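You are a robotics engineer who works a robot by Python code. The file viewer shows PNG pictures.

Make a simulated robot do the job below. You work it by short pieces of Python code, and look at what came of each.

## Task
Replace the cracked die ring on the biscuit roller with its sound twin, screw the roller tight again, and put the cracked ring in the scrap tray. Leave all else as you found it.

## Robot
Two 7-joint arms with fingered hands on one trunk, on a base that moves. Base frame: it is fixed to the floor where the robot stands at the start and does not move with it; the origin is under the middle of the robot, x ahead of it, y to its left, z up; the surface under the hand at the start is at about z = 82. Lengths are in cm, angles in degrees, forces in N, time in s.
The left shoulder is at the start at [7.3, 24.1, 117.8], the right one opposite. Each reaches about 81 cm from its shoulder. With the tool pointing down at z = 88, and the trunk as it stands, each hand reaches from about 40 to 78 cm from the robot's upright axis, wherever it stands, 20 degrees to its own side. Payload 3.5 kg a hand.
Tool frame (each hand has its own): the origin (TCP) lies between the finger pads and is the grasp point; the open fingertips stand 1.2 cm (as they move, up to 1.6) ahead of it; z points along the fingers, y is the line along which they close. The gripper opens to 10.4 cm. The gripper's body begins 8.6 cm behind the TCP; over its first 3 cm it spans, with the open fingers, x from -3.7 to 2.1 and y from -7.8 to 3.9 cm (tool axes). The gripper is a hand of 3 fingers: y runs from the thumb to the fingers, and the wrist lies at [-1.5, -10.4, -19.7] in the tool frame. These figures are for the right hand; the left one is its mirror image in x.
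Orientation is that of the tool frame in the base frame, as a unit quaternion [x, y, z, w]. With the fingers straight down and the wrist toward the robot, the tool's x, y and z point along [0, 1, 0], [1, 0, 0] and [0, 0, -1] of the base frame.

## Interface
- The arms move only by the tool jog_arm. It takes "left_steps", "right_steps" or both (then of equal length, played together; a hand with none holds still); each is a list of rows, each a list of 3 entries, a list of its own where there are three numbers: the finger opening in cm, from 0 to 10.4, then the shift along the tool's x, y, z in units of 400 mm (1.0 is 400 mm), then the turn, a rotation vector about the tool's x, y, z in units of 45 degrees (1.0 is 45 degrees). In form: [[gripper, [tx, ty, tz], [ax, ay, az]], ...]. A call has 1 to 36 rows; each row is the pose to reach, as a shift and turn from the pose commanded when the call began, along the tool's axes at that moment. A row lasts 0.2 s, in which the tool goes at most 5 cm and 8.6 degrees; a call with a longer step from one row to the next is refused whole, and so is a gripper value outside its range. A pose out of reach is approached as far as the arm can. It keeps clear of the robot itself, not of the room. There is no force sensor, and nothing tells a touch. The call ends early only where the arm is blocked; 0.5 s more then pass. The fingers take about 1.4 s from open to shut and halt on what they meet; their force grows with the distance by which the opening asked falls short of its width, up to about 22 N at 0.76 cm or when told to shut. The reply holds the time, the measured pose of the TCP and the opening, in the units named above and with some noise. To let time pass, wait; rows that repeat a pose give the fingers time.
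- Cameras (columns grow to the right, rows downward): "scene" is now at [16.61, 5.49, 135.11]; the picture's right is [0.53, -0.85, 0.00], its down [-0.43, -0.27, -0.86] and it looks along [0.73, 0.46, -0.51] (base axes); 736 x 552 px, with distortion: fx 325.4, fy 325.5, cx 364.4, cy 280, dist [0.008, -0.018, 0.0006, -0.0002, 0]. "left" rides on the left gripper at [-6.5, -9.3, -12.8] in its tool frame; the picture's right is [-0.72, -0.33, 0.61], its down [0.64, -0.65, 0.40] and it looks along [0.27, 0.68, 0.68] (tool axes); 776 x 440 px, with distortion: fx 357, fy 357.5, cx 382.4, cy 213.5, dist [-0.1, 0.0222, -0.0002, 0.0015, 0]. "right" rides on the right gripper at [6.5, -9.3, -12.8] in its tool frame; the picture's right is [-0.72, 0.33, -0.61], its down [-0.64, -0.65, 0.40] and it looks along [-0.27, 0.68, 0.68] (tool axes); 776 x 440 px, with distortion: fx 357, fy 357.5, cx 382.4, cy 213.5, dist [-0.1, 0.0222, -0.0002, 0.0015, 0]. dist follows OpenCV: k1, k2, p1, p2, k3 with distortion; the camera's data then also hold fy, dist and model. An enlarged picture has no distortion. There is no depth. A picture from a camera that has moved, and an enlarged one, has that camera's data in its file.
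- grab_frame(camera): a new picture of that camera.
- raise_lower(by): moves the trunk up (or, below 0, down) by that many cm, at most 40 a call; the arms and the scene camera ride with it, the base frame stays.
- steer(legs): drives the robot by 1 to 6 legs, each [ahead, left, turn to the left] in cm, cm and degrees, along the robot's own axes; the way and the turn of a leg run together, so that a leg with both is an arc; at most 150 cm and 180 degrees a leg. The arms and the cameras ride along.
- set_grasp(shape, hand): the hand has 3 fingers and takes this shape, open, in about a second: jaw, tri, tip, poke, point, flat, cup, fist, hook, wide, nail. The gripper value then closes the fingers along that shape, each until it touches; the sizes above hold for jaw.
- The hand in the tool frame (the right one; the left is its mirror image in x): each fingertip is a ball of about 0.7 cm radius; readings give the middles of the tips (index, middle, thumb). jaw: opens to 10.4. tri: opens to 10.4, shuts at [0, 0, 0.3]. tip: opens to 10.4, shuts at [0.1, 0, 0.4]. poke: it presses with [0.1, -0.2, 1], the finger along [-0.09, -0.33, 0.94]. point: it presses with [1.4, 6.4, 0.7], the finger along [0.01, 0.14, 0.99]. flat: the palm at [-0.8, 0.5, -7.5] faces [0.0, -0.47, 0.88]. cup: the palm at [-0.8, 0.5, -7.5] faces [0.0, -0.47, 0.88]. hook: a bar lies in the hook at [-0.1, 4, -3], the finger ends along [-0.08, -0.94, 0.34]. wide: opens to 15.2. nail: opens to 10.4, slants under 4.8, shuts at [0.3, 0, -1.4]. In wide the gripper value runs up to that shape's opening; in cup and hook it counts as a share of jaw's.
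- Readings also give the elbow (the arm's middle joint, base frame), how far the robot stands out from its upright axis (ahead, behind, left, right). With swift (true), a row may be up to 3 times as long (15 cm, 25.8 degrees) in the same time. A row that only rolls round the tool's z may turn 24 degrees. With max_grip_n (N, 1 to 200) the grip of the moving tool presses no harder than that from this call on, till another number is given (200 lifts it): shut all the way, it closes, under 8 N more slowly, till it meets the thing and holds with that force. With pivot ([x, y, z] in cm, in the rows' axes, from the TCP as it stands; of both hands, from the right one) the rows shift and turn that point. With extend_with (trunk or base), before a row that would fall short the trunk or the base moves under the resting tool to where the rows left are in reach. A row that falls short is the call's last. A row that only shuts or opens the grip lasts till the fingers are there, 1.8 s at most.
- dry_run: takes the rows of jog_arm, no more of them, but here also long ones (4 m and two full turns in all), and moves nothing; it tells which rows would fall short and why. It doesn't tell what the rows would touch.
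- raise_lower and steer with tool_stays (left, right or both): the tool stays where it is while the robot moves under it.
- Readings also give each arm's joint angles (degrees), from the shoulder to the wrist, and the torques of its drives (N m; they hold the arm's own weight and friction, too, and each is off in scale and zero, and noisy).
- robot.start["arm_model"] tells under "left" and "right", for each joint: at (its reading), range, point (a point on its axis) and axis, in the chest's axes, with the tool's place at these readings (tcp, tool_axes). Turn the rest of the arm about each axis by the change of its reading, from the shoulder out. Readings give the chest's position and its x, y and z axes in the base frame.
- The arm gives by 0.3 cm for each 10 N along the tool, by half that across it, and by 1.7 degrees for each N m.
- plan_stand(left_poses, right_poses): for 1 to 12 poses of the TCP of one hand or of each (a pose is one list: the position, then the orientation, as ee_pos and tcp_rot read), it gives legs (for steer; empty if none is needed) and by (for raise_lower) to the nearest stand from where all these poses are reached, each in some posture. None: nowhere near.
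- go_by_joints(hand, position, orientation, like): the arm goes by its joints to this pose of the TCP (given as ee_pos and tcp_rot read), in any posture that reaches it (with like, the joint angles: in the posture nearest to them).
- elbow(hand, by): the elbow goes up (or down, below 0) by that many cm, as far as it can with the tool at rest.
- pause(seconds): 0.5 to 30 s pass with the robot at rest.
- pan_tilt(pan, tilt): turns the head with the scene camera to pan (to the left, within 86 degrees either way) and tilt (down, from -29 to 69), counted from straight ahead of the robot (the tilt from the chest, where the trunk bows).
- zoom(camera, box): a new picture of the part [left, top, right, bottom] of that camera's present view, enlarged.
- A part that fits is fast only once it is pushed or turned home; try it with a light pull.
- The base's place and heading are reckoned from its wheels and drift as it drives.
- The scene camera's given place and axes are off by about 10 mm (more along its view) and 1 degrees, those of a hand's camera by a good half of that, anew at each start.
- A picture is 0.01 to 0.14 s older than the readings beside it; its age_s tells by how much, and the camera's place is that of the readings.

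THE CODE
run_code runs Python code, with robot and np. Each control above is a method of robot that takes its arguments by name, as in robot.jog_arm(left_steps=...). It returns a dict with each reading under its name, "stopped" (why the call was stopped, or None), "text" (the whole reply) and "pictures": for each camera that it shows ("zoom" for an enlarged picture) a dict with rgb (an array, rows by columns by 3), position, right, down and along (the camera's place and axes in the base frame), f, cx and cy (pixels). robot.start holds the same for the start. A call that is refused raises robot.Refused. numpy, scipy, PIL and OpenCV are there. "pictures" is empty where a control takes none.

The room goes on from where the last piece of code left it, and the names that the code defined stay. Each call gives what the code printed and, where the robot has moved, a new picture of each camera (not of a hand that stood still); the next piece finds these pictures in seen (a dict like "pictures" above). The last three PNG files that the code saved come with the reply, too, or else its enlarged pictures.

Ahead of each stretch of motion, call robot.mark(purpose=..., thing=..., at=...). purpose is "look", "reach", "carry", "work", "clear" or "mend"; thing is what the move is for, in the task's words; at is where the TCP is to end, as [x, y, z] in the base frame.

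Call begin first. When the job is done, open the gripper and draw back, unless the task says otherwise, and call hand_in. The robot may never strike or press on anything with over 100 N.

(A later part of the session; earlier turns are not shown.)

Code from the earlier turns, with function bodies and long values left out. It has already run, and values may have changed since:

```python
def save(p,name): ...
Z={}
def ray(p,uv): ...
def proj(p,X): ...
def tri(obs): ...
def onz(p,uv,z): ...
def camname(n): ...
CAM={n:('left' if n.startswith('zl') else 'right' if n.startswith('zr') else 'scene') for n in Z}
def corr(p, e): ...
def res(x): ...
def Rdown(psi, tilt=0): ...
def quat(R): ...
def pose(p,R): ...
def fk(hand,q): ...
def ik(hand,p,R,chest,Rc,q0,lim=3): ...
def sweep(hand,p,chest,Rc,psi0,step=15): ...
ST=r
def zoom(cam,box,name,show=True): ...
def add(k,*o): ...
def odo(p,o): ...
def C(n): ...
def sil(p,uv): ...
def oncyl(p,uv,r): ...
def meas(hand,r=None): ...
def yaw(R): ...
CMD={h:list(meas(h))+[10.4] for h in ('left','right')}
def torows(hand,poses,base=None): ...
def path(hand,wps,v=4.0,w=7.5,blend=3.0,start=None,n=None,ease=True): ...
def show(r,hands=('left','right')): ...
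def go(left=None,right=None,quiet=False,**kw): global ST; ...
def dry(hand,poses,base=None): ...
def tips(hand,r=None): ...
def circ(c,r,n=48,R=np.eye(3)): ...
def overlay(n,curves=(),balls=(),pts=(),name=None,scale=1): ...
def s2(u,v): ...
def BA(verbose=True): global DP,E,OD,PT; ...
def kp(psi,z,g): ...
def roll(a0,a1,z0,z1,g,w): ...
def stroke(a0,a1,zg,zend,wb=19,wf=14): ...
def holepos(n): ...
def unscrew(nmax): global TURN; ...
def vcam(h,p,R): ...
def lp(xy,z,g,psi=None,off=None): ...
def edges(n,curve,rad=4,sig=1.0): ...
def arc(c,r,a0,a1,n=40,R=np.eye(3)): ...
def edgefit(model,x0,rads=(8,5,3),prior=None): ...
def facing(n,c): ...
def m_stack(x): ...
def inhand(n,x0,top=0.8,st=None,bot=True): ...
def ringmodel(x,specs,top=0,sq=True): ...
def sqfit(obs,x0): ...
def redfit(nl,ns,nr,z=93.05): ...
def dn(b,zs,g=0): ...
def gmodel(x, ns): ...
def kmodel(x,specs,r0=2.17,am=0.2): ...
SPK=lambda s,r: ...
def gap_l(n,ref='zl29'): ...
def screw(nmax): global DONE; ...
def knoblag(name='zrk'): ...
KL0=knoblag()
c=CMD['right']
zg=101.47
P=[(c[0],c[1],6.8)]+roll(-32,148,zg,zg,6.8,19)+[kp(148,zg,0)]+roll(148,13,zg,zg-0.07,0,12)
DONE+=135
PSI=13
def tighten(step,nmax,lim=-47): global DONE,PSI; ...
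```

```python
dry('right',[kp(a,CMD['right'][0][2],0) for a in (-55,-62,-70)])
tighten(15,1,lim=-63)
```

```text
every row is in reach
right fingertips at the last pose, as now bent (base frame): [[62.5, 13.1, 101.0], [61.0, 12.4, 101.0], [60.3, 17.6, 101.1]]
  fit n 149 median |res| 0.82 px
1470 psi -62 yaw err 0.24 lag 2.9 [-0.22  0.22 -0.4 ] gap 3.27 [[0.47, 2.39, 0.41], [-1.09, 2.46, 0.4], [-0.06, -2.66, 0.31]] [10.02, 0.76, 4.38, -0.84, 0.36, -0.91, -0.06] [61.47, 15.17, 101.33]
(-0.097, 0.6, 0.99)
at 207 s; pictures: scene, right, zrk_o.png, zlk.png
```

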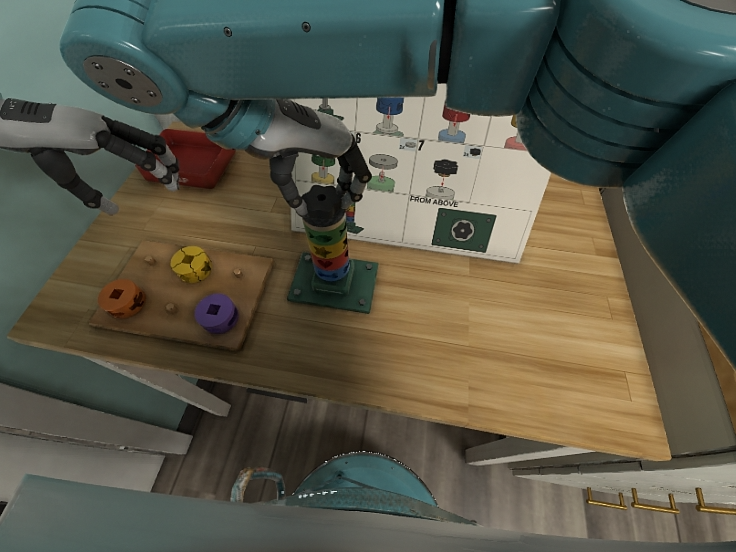

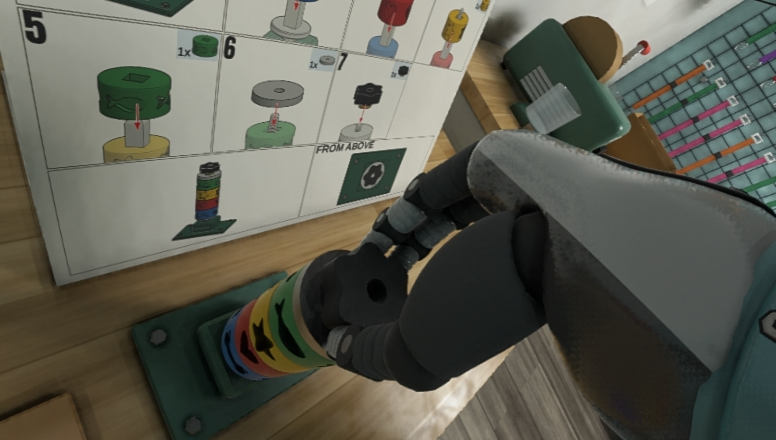

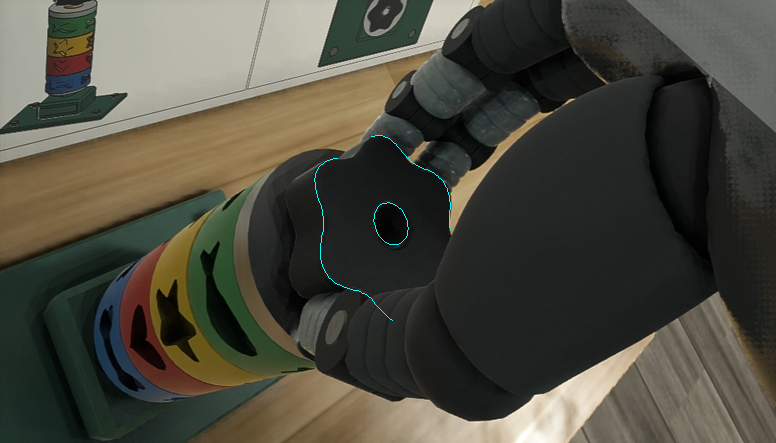

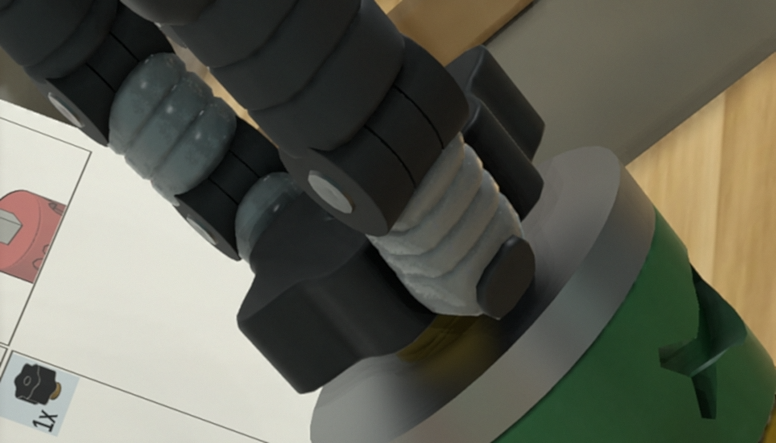

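```python
c=CMD['right'];zg=101.42;K=np.array([61.19,15.10])
P=[(c[0],c[1],6.8)]
A=roll(-62,61,zg,zg,6.8,18);P+=A+[kp(61,zg,0)]
r=go(right=P);PSI=61
x=knoblag();print('after regrip',x);KL0=x.copy()
tighten(12,6,lim=-35)
```

```text
t 212.7 stopped None
right [ 61.25  15.25 101.47] yaw 60.7 err [0.06 0.15 0.05] [ 0.19 -0.17 -0.29] gap 3.35 
  tips [[0.64, 2.46, 0.38], [-1.09, 2.46, 0.4], [0.11, -2.52, 0.24]] 
  q [104.1, 15.1, -88.8, 102.8, 76.9, -58.7, 32.1] elbow [53.76, -22.1, 120.36] 
  tq [11.01, 0.66, 5.95, 0.02, 0.02, 0.29, -0.01]
  fit n 152 median |res| 0.57 px
after regrip [-0.2   0.12 -0.47 30.71]
  fit n 153 median |res| 0.60 px
1482 psi 49 yaw err 0.04 lag 3.8 [-0.47  0.09 -0.53] gap 3.27 [[0.64, 2.46, 0.38], [-1.11, 2.62, 0.42], [-0.17, -2.42, 0.36]] [10.77, 1.45, 5.27, -0.27, 0.33, -0.38, -0.01] [61.11, 15.37, 101.42]
  fit n 150 median |res| 0.54 px
1494 psi 37 yaw err 0.54 lag 2.0 [-0.23  0.   -0.56] gap 3.24 [[0.64, 2.46, 0.38], [-1.11, 2.62, 0.42], [-0.01, -2.53, 0.33]] [10.9, 0.59, 5.01, 0.28, 0.5, -0.57, -0.04] [61.33, 15.25, 101.32]
  fit n 146 median |res| 0.63 px
1506 psi 25 yaw err 0.32 lag 2.6 [-0.09  0.07 -0.69] gap 3.23 [[0.64, 2.46, 0.38], [-1.11, 2.62, 0.42], [-0.01, -2.53, 0.33]] [10.69, 0.43, 5.06, 0.29, 0.1, -0.27, 0.1] [61.34, 15.29, 101.31]
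  fit n 149 median |res| 0.72 px
1518 psi 13 yaw err 0.33 lag 2.8 [-0.13  0.09 -0.61] gap 3.23 [[0.64, 2.46, 0.38], [-1.11, 2.62, 0.42], [-0.08, -2.5, 0.31]] [9.98, 0.76, 4.47, -0.27, 0.37, -0.7, 0.05] [61.35, 15.29, 101.3]
  fit n 155 median |res| 0.52 px
1530 psi 1 yaw err 0.62 lag 2.4 [-0.26  0.1  -0.62] gap 3.28 [[0.64, 2.46, 0.38], [-1.11, 2.62, 0.42], [-0.01, -2.46, 0.34]] [10.34, 0.55, 5.28, -0.48, 0.07, -0.39, 0.14] [61.36, 15.29, 101.3]
  fit n 152 median |res| 0.69 px
1542 psi -11 yaw err 0.29 lag 3.4 [-0.32  0.13 -0.62] gap 3.28 [[0.64, 2.46, 0.38], [-1.11, 2.62, 0.42], [-0.01, -2.46, 0.34]] [10.29, 0.49, 5.06, -0.43, 0.12, -0.46, 0.12] [61.37, 15.29, 101.3]
(0.528, 0.96, 0.98)
at 218 s; pictures: scene, right, zrk_o.png, zlk.png
```

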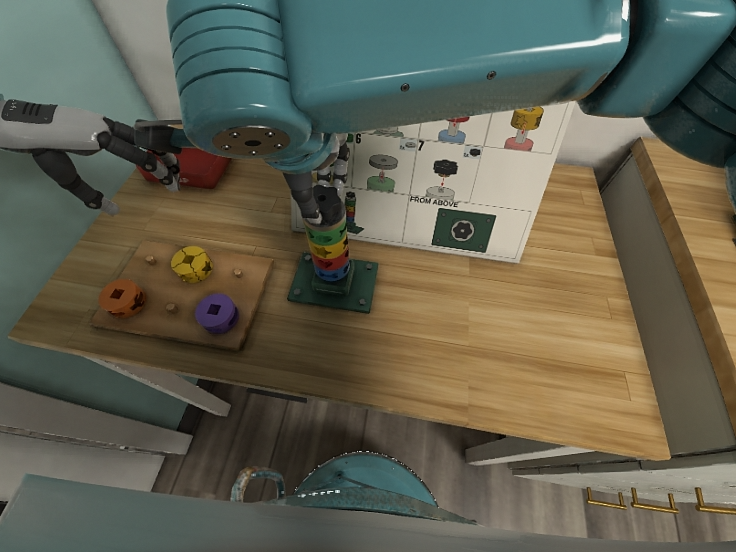

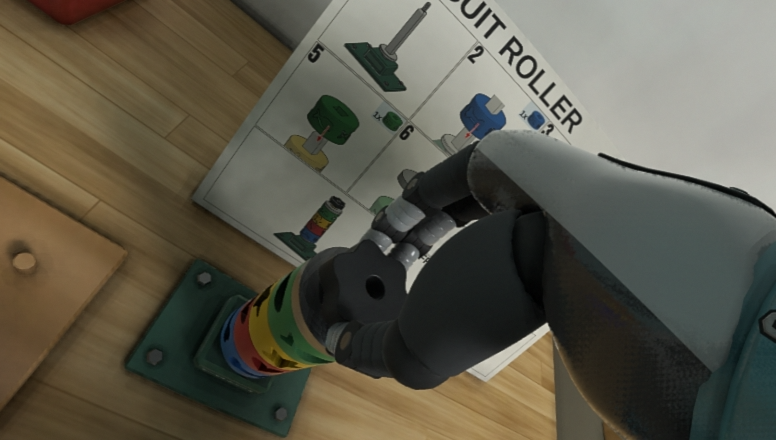

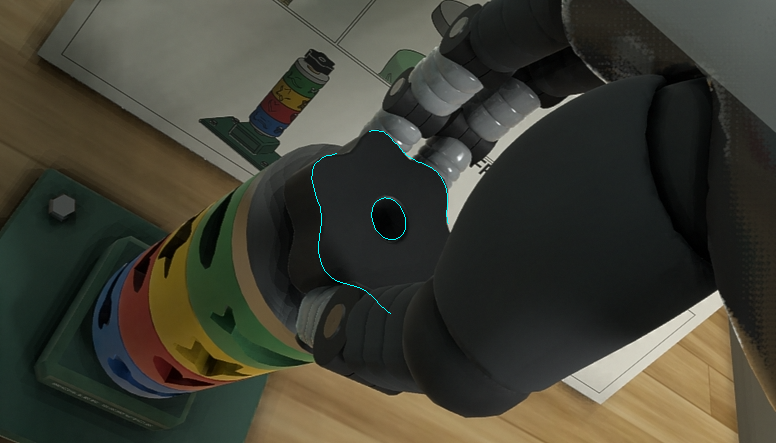

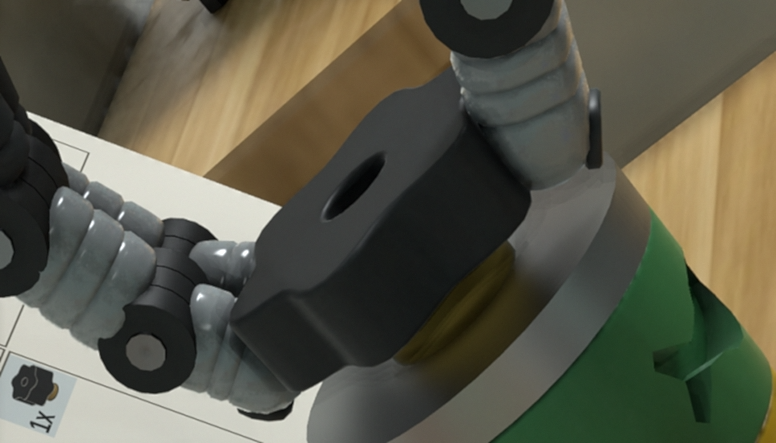

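```python
def tighten(step,nmax,lim=-47,lagmax=7):
    global PSI,DONE
    for i in range(nmax):
        if PSI-step<lim: break
        n=int(np.ceil(step/7.5));z=CMD['right'][0][2]
        r=go(right=[kp(PSI-step*(k+1)/n,z,0) for k in range(n)],quiet=True);PSI-=step;DONE+=step
        x=knoblag();ey=yaw(meas('right')[1])-PSI
        print(DONE,'psi',PSI,'yaw err %.2f'%ey,'lag %.1f'%(x[3]-KL0[3]),x[:3],'gap',r['right_finger_gap'],r['right_fingertips'],r['right_joint torques'],r['right_ee_pos'])
        if r['stopped'] or ey>1.2 or x[3]-KL0[3]>lagmax: break
    zoom('left',[375,25,445,90],'zlk');print(gap_l('zlk'))
tighten(12,4,lim=-62)
```

```text
fit n 152 median |res| 0.72 px
1554 psi -23 yaw err 0.32 lag 2.9 [-0.11  0.16 -0.47] gap 3.29 [[0.68, 2.43, 0.41], [-1.11, 2.62, 0.42], [-0.01, -2.46, 0.34]] [9.48, 0.79, 5.21, -0.36, 0.15, -0.43, 0.12] [61.37, 15.26, 101.3]
  fit n 151 median |res| 0.80 px
1566 psi -35 yaw err 0.69 lag 3.7 [-0.22  0.27 -0.48] gap 3.28 [[0.68, 2.36, 0.39], [-1.11, 2.62, 0.42], [0.11, -2.52, 0.25]] [9.93, 0.97, 4.77, 0.04, 0.52, -0.98, 0.07] [61.32, 15.22, 101.37]
  fit n 152 median |res| 0.89 px
1578 psi -47 yaw err 0.79 lag 7.1 [-0.19  0.25 -0.42] gap 3.25 [[0.68, 2.36, 0.39], [-1.11, 2.62, 0.42], [-0.05, -2.52, 0.3]] [9.67, 1.1, 4.59, -0.57, 0.17, -0.7, 0.15] [61.32, 15.25, 101.37]
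(0.507, 0.91, 0.98)
at 220 s; pictures: scene, right, zrk_o.png, zlk.png
```

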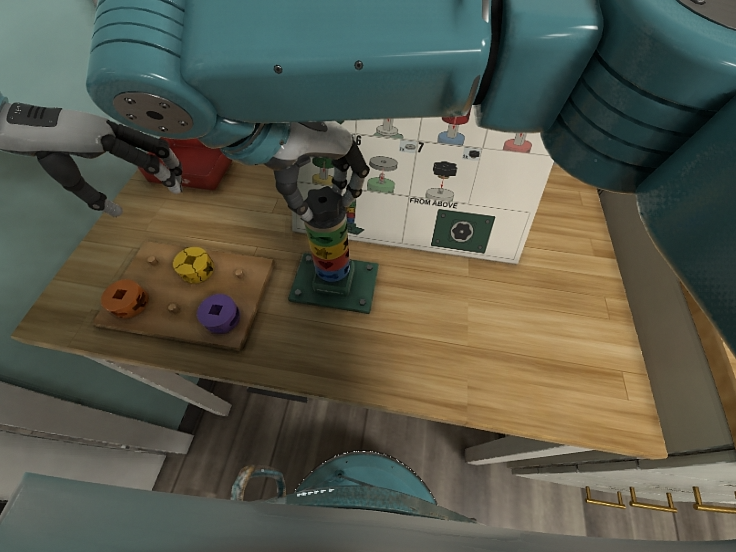

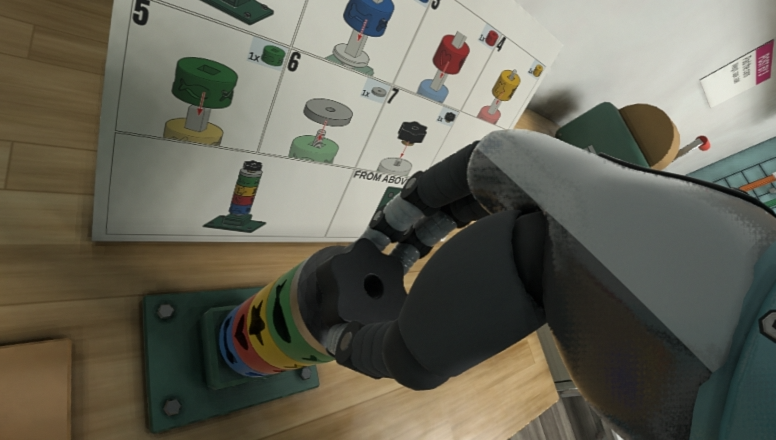

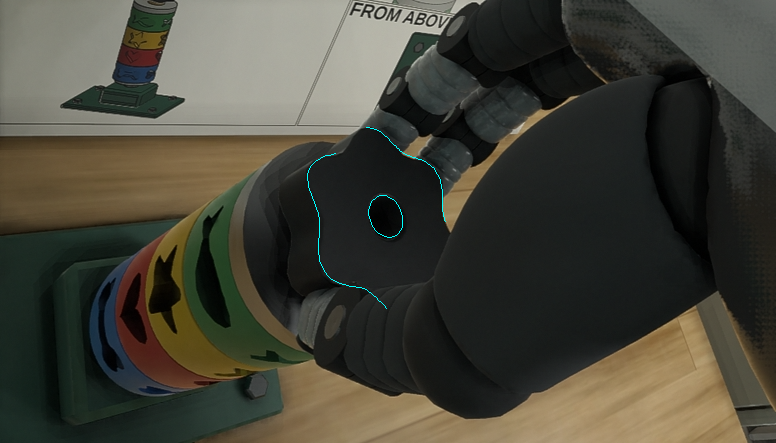

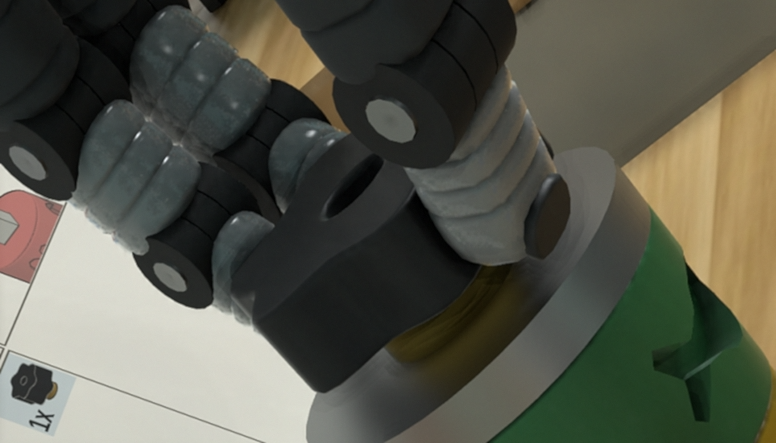

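```python
tighten(8,1,lim=-63)
```

```text
fit n 148 median |res| 0.91 px
1586 psi -55 yaw err 0.75 lag 12.3 [-0.19  0.42 -0.29] gap 3.19 [[0.68, 2.36, 0.39], [-1.11, 2.41, 0.25], [-0.18, -2.56, 0.26]] [10.62, 2.03, 5.22, -0.85, -0.11, -0.81, 0.27] [61.28, 15.23, 101.37]
(0.565, 0.67, 0.98)
at 222 s; pictures: scene, right, zrk_o.png, zlk.png
```

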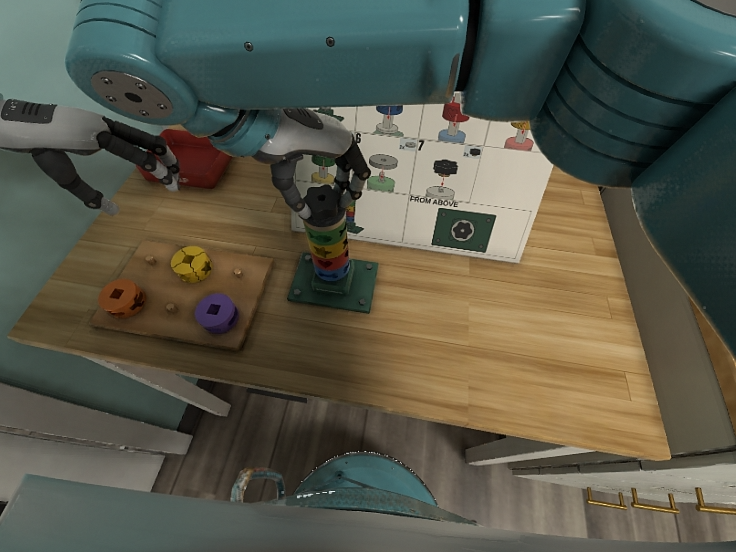

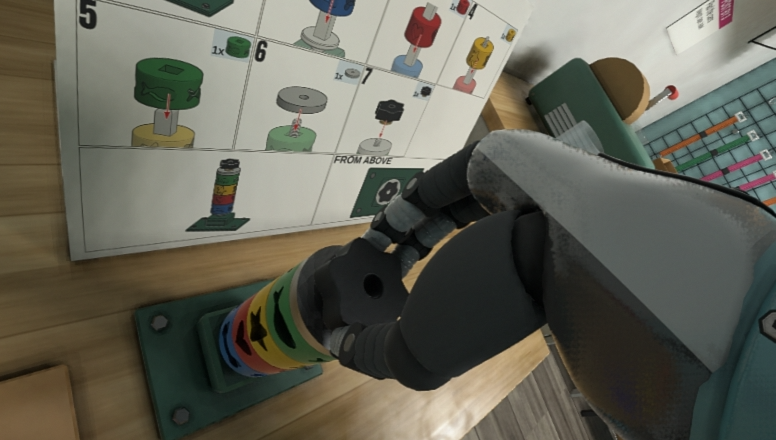

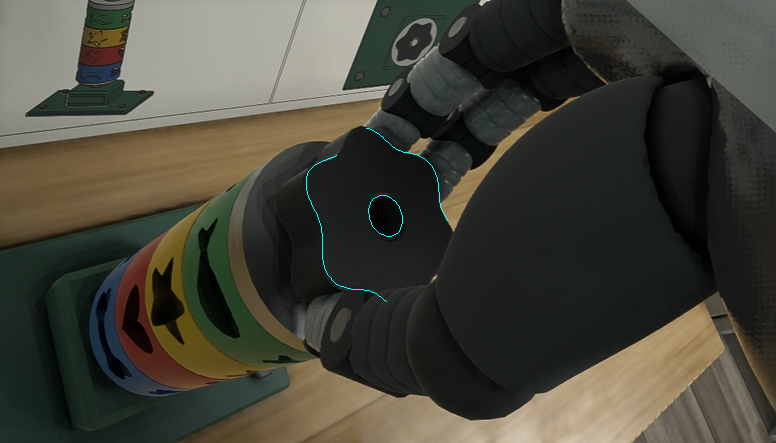

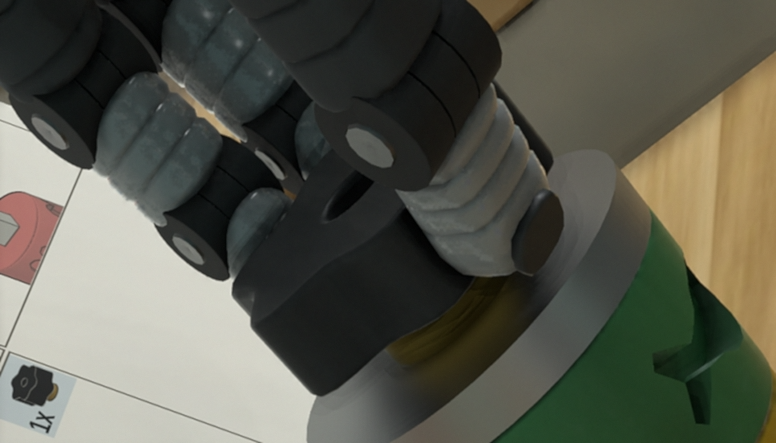

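```python
Z['s30']=seen['scene'];CAM['s30']='scene'
obs={'FL':[('z_tray',(104,236)),('z1_tray',(62,318)),('l2',(362,299))],
     'FR':[('z_tray',(440,373)),('z1_tray',(492,370)),('l2',(450,253))],
     'BR':[('z_tray',(628,232)),('z1_tray',(637,163)),('l2',(414,195))],
     'BL':[('z_tray',(308,116)),('z1_tray',(240,122))]}
TR={}
for k,o in obs.items(): TR[k],e=tri([(C(n),uv) for n,uv in o]);print(k,TR[k],e)
print('zr9',tri([(C('zr9'),(497,268)),(C('z1_tray'),(62,318))]))
for zt in (85.3,86): print(zt,[onz(C('z1_tray'),uv,zt).round(1) for uv in [(62,318),(492,370),(637,163),(240,122)]])
print('bottom',[onz(C('z1_tray'),uv,82.2).round(1) for uv in [(135,425),(530,468),(672,270)]])
```

```text
FL [83.99 59.58 85.28] [0.08, 0.07, 0.07]
FR [78.77 41.73 87.94] [0.31, 0.28, 0.45]
BR [93.38 42.18 86.16] [0.16, 0.22, 0.37]
BL [94.85 57.32 86.2 ] [0.04, 0.04]
zr9 (array([82.37, 58.16, 86.33]), [0.1, 0.1])
85.3 [array([84.1, 59.6, 85.3]), array([82.5, 43.9, 85.3]), array([95.1, 42.9, 85.3]), array([96.5, 58.5, 85.3])]
86 [array([83. , 58.7, 86. ]), array([81.5, 43.2, 86. ]), array([93.9, 42.3, 86. ]), array([95.3, 57.6, 86. ])]
bottom [array([82.8, 58.2, 82.2]), array([81.7, 43.6, 82.2]), array([93.6, 42.2, 82.2])]
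at 222 s; pictures: none, as the robot has not moved
```

```python
Z['l30']=robot.grab_frame(camera='left')['pictures']['left'];CAM['l30']='left'
xc=edgefit(lambda x:ringmodel([x[0],x[1],86.2,0,0,x[2]],[('l30',[(-180,180)],[],1)]),[61.3,39.25,-4.5],rads=(6,4,3));print('cracked',xc)
def tp(xy,zt,psi,g,tl=8):
    R=Rdown(psi,tl);return (np.array([xy[0],xy[1],zt])-R@[0.25,-0.15,0.33],R,g)
CX=xc[:2];TX=np.array([88.3,50.1])
PLf=path('left',[tp(CX,90.5,-20,7.4),tp(CX,85.1,-20,7.4)],v=3,w=7.5,blend=2)
dry('left',PLf+[tp(CX,92,-20,0),tp([75,45],92,10,0),tp(TX,91,35,0),tp(TX,84.3,35,0)])
c=CMD['right']
PR=path('right',[(c[0]+[0,0,5.5],c[1],7.5),([57,-6,109],Rdown(10),10.4)],v=3.5,w=7.5,blend=2.5,start=(c[0],c[1],7.0))
dry('right',PR)
```

```text
fit n 154 median |res| 0.27 px
cracked [61.24 39.08 -5.14]
every row is in reach
left fingertips at the last pose, as now bent (base frame): [[92.4, 51.9, 84.8], [91.5, 53.3, 84.9], [85.0, 47.4, 83.7]]
every row is in reach
right fingertips at the last pose, as now bent (base frame): [[59.3, -4.8, 108.6], [59.6, -6.6, 108.7], [54.6, -6.6, 108.7]]
at 222 s; pictures: scene
```

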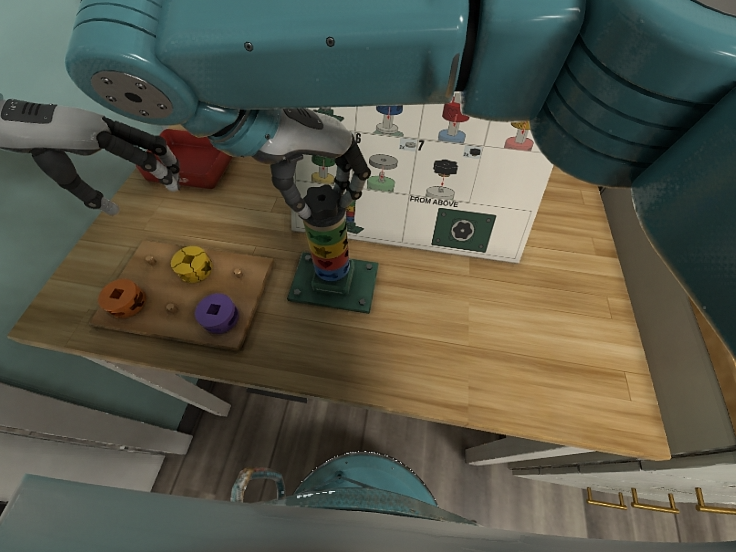

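```python
c=CMD['right']
robot.mark(purpose='clear',thing='knob',at=[57,-6,109])
go(right=[(c[0],c[1],7.0)],quiet=True)
robot.mark(purpose='reach',thing='cracked die ring',at=[float(v) for v in PLf[-1][0].round(1)])
r=go(left=PLf,right=PR)
r=go(left=[tp(CX,85.1,-20,0)],max_grip_n=14)
zoom('scene',[265,180,388,272],'z31');zoom('left',[280,170,600,440],'zl31');zoom('scene',[110,200,270,320],'z31b')
```

```text
t 226.3 stopped None
left [61.21 38.71 85.41] yaw -19.9 err [-0.04 -0.1  -0.04] [-0.15  0.04  0.08] gap 7.36 
  tips [[-0.59, 4.4, 0.44], [1.09, 4.39, 0.32], [-0.03, -4.43, 0.31]] 
  q [18.9, 80.4, -34.9, 124.7, 41.6, -35.8, 37.3] elbow [27.44, 60.27, 111.14] 
  tq [5.52, 8.16, 5.98, 1.07, -0.06, 0.7, -0.02]
right [ 56.91  -6.03 109.11] yaw 10.0 err [-0.09 -0.03  0.11] [-0.01  0.16 -0.02] gap 9.89 
  tips [[0.66, 5.77, 0.33], [-1.05, 5.86, 0.33], [0.0, -5.9, 0.25]] 
  q [126.0, 46.3, -90.9, 136.2, 80.2, -83.4, 82.1] elbow [44.27, -37.28, 127.69] 
  tq [7.53, -0.76, 4.41, -1.78, -0.6, 0.14, 0.02]
t 227.9 stopped None
left [61.19 38.71 85.4 ] yaw -19.9 err [-0.06 -0.1  -0.05] [-0.15  0.04  0.08] gap 4.88 
  tips [[-0.57, 2.93, 0.42], [1.09, 3.12, 0.41], [0.01, -3.57, 0.26]] 
  q [18.9, 80.4, -34.9, 124.7, 41.6, -35.8, 37.2] elbow [27.31, 60.13, 111.09] 
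  tq [5.21, 8.76, 6.08, 1.0, -0.18, 0.78, 0.0]
at 228 s; pictures: scene, right, left, z31.png, zl31.png, z31b.png
```

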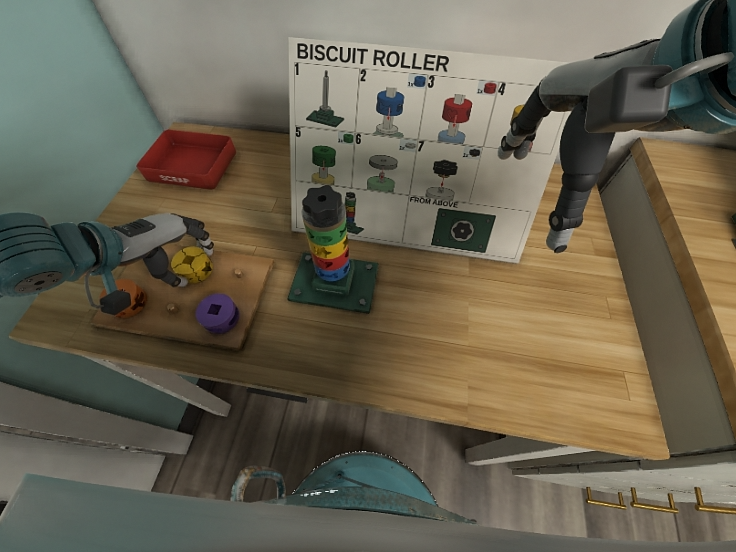

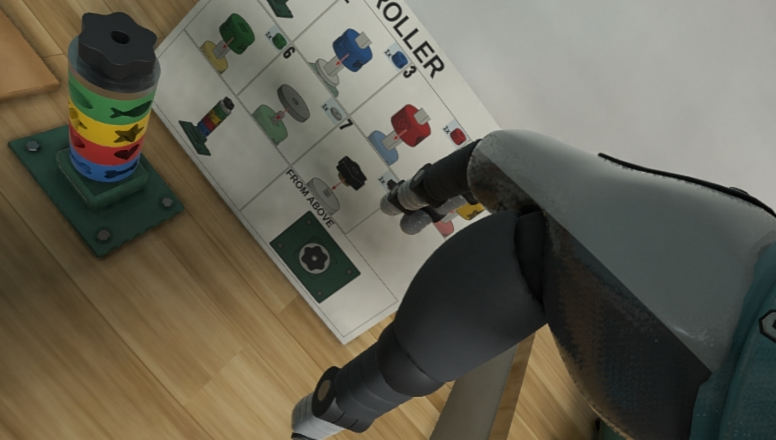

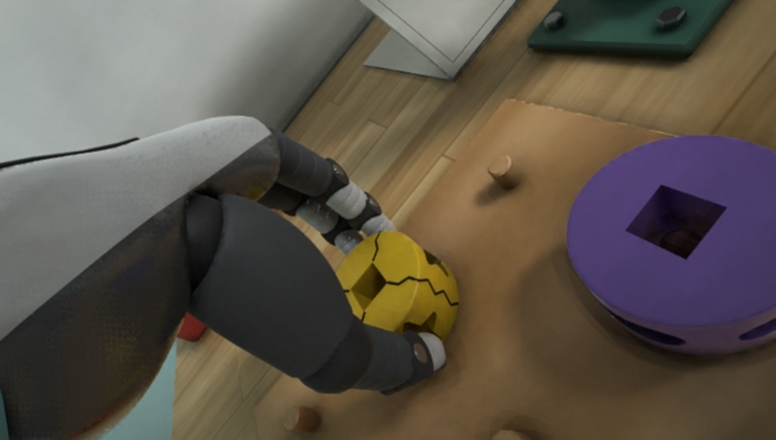

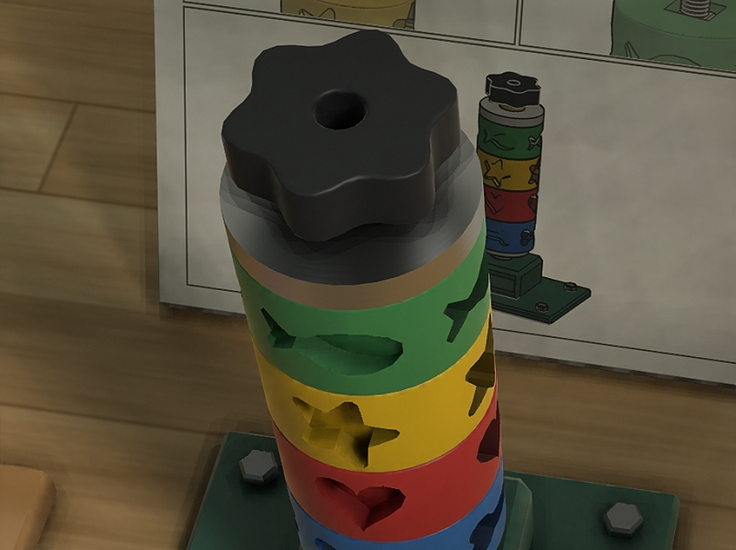

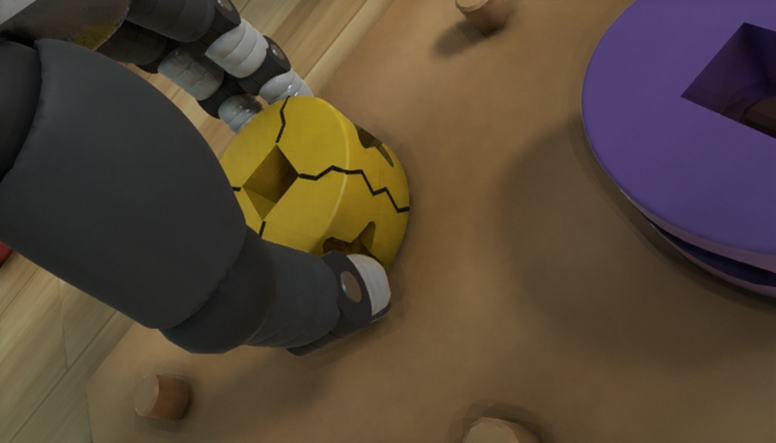

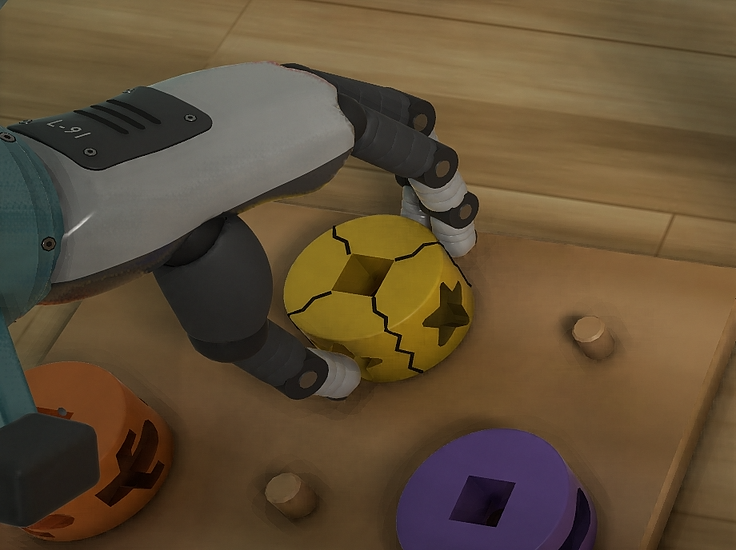

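```python
for n,ph in (('z2_knob',27),('z31',-12)):
    w=edgefit(lambda x:[(n,arc([x[0],x[1],99.0],2.8,150,250)),(n,arc([x[0],x[1],96.0],2.8,150,250)),(n,arc([x[0],x[1],93.0],2.8,150,250))],[61.35,15.2],rads=(8,5,3))
    k=edgefit(lambda x:kmodel([w[0],x[0],x[1],0,0,x[2]],[(n,[(0,360)],1)],r0=2.19,am=0.21),[15.2,101.8,ph],rads=(10,6,4));print(n,w,k.round(3).tolist())
c=CMD['left']
P=path('left',[(c[0]+[0,0,7],c[1],0),tp([76,45.5],92.3,10,0),tp(TX,90.0,35,0)],v=3.6,w=7.5,blend=3.5)
robot.mark(purpose='carry',thing='cracked die ring: into the scrap tray',at=[float(v) for v in tp(TX,84.3,35,0)[0].round(1)])
r=go(left=P)
zoom('left',[250,130,700,440],'zl32');zoom('scene',[100,80,260,200],'z32')
```

```text
fit n 119 median |res| 0.26 px
  fit n 215 median |res| 0.52 px
z2_knob [61.35 15.23] [15.232, 101.875, 25.13]
  fit n 112 median |res| 0.67 px
  fit n 212 median |res| 0.66 px
z31 [61.33 15.23] [15.223, 101.847, -10.348]
t 230.8 stopped None
left [88.69 49.95 90.48] yaw 34.9 err [ 0.16 -0.    0.13] [-0.38  0.24 -0.14] gap 4.68 
  tips [[-0.55, 2.86, 0.37], [1.17, 3.13, 0.39], [0.06, -3.38, 0.31]] 
  q [71.4, 28.4, -38.0, 46.7, 16.9, -63.5, 44.3] elbow [49.48, 43.72, 106.97] 
  tq [14.79, 2.43, 3.43, 3.31, -0.37, 0.64, 0.0]
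at 231 s; pictures: scene, left, zl32.png, z32.png
```

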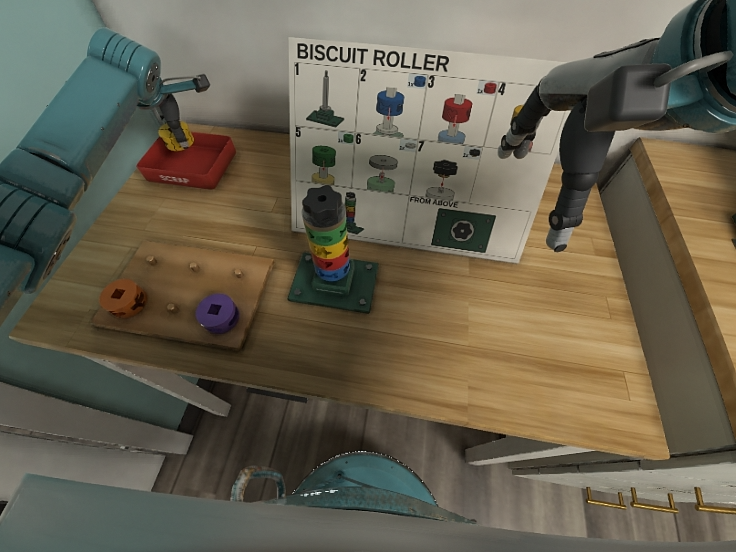

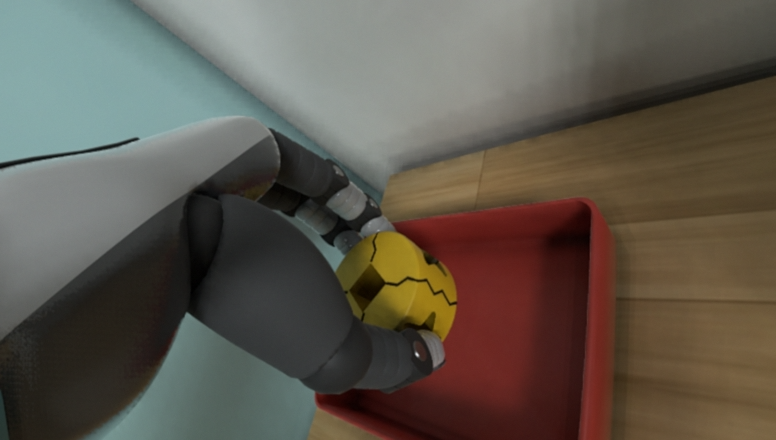

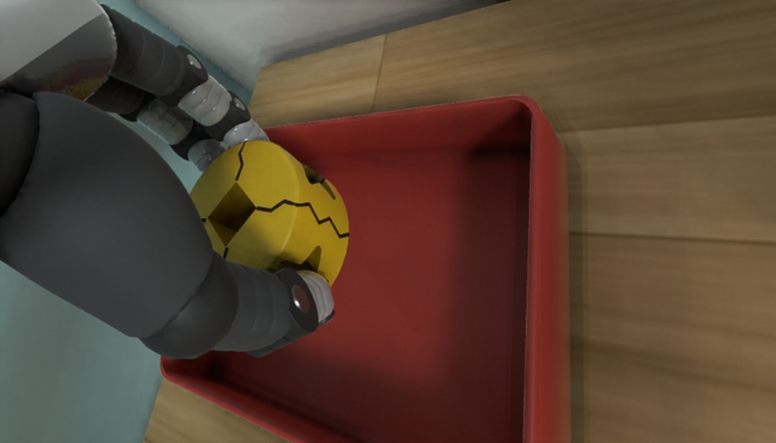

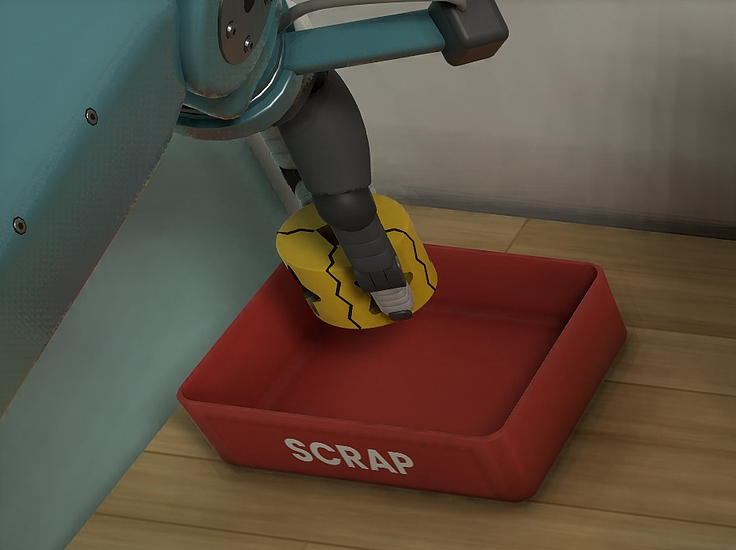

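```python
for nm,a,b in (('rim BR',(529,98),(600,265)),('rim FL',(162,370),(178,395)),('foot BR',(565,146),(626,333)),('table joint',(385,35),(529,219))):
    print(nm,*tri([(C('zl32'),a),(C('z32'),b)]))
p=C('zl32')
for uv in [(400,111),(530,250),(525,430),(250,421)]: print('inner rim',onz(p,uv,86.1))
print(tips('left'))
```

```text
rim BR [93.9  42.49 86.04] [0.01, 0.01]
rim FL [82.9  58.63 86.04] [0.08, 0.08]
foot BR [93.78 42.35 82.31] [0.08, 0.08]
table joint [103.53  51.11  81.65] [0.06, 0.06]
inner rim [94.45 47.31 86.1 ]
inner rim [88.53 42.79 86.1 ]
inner rim [83.87 43.21 86.1 ]
inner rim [82.11 52.5  86.1 ]
[[91.37 51.15 90.49]
 [90.61 52.71 90.5 ]
 [85.94 48.11 89.73]]
at 231 s; pictures: none, as the robot has not moved
```

```python
TX=np.array([88.2,50.1])
r=go(left=[tp(TX,z,35,0) for z in (89.3,87.8,86.3,85.2,84.5,84.15)])
zoom('left',[250,130,700,440],'zl33');zoom('scene',[120,100,250,198],'z33')
```

```text
t 232.3 stopped None
left [88.41 49.91 84.64] yaw 35.0 err [-0.02 -0.04  0.14] [-0.18  0.12 -0.04] gap 4.67 
  tips [[-0.55, 2.86, 0.37], [1.08, 3.12, 0.47], [0.13, -3.37, 0.36]] 
  q [67.9, 25.8, -38.3, 39.9, 14.2, -55.0, 46.6] elbow [49.09, 42.28, 105.06] 
  tq [14.49, 2.27, 3.3, 3.06, -0.22, 0.64, -0.04]
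at 232 s; pictures: scene, left, zl33.png, z33.png
```

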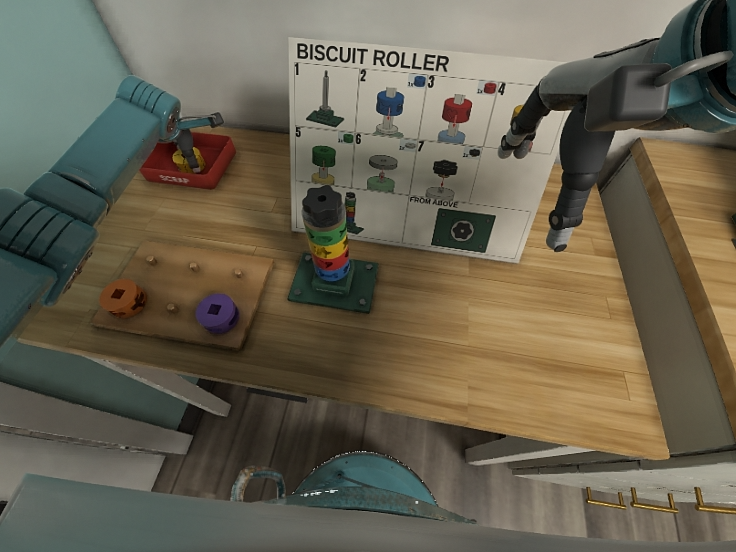

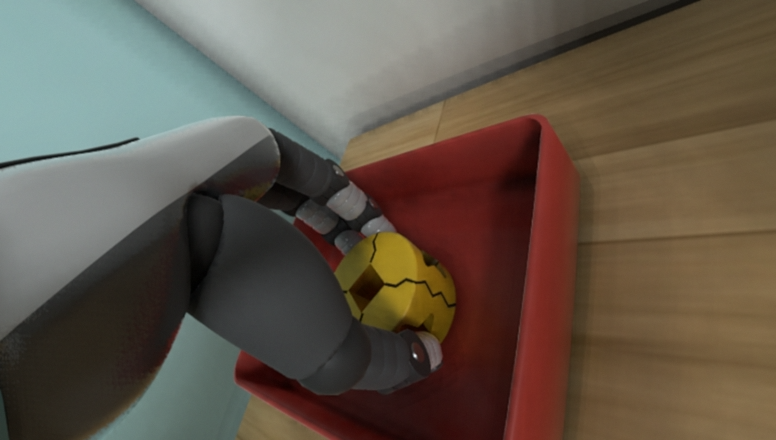

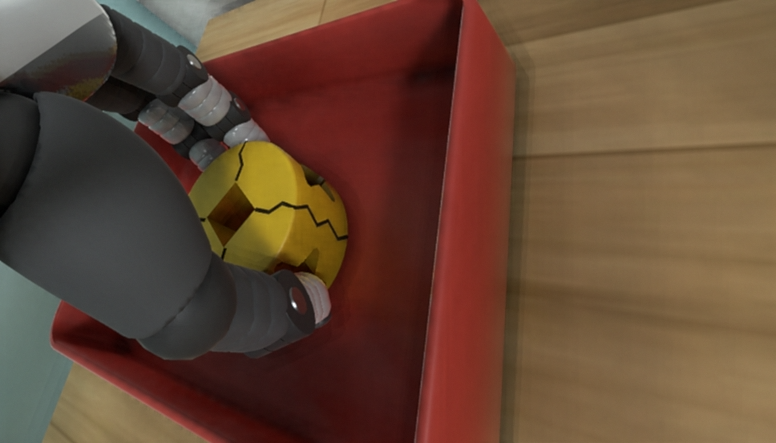

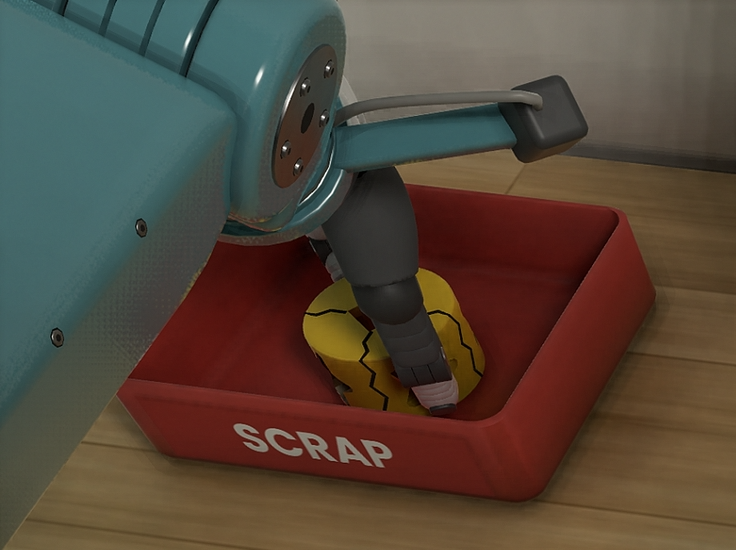

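```python
a=tp(TX,83.98,35,0)
go(left=[a],quiet=True)
robot.mark(purpose='clear',thing='cracked die ring',at=[62,38,108])
P=[(a[0],a[1],6.5)]+path('left',[(a[0]+[0,0,8],a[1],6.6),([62,38,108],Rdown(0),10.4)],v=3.8,w=7.5,blend=3.5,start=(a[0],a[1],6.5))
dry('left',P)
r=go(left=P)
zoom('scene',[120,110,250,208],'z34');zoom('scene',[262,180,392,320],'z34r');zoom('right',[0,0,200,260],'zr34')
```

```text
every row is in reach
left fingertips at the last pose, as now bent (base frame): [[64.8, 37.3, 107.6], [65.1, 39.0, 107.6], [58.6, 37.9, 107.7]]
t 236.9 stopped None
left [ 62.1   38.14 108.11] yaw -0.0 err [0.1  0.14 0.11] [ 0.16 -0.16  0.  ] gap 10.37 
  tips [[-0.73, 5.77, 0.32], [1.08, 5.84, 0.38], [0.07, -5.99, 0.05]] 
  q [64.4, 63.8, -25.0, 127.8, 67.3, -101.5, 45.3] elbow [37.2, 57.27, 111.56] 
  tq [8.3, 4.17, 5.57, -0.63, -0.21, 0.47, -0.01]
at 237 s; pictures: scene, left, z34.png, z34r.png, zr34.png
```

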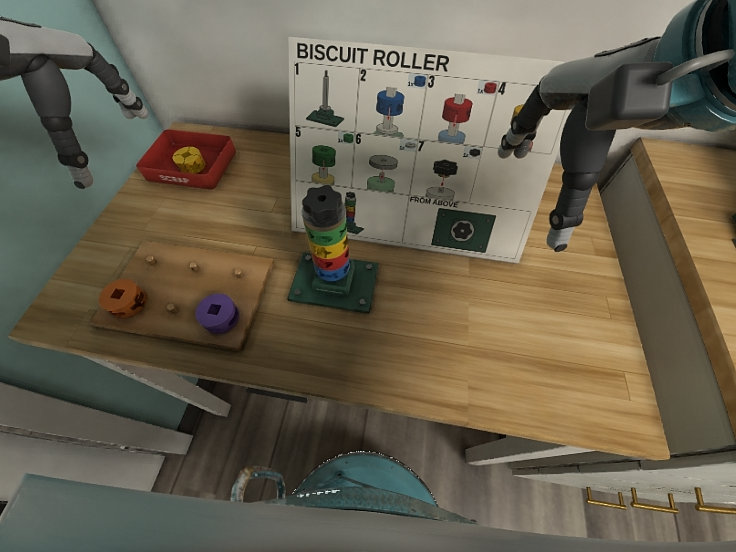

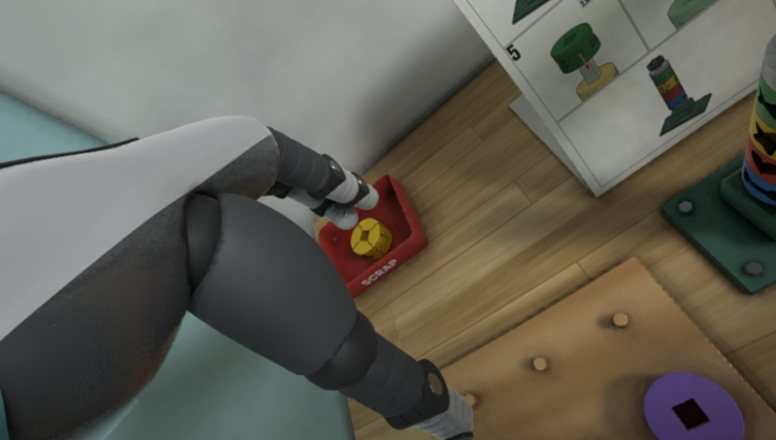

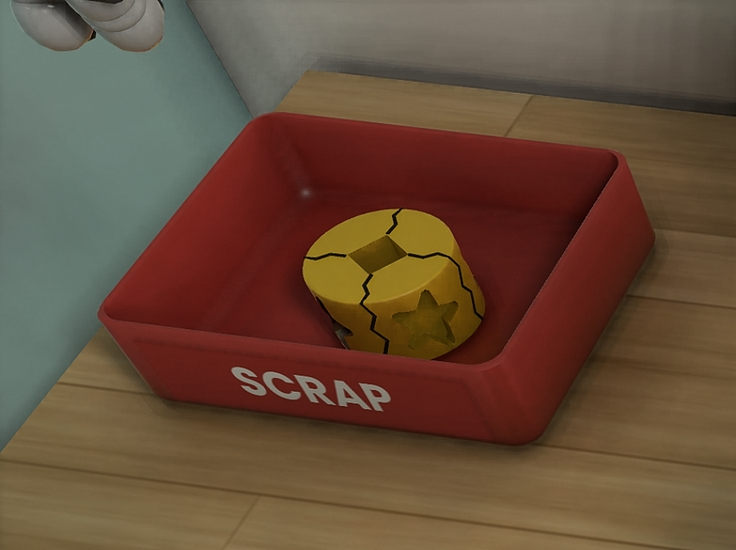

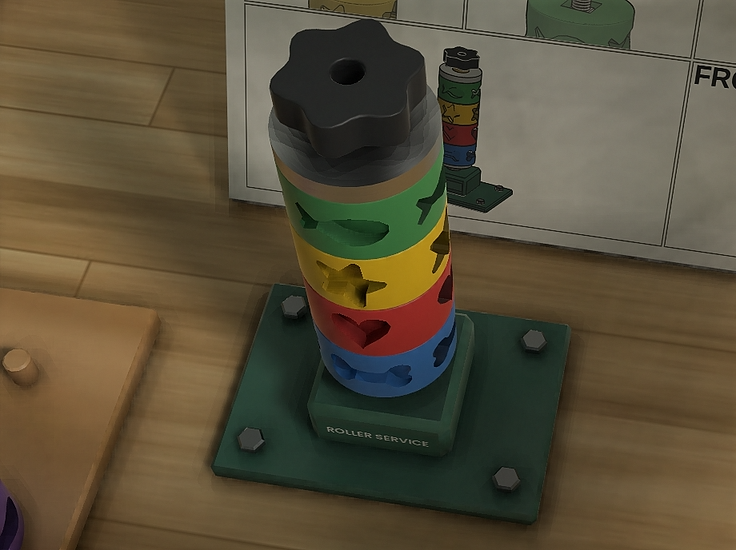

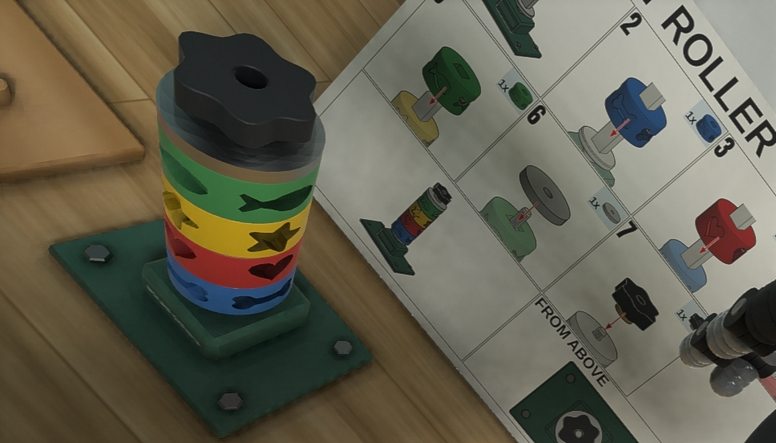

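Request:
hand_in()

```text
Handed in.
```

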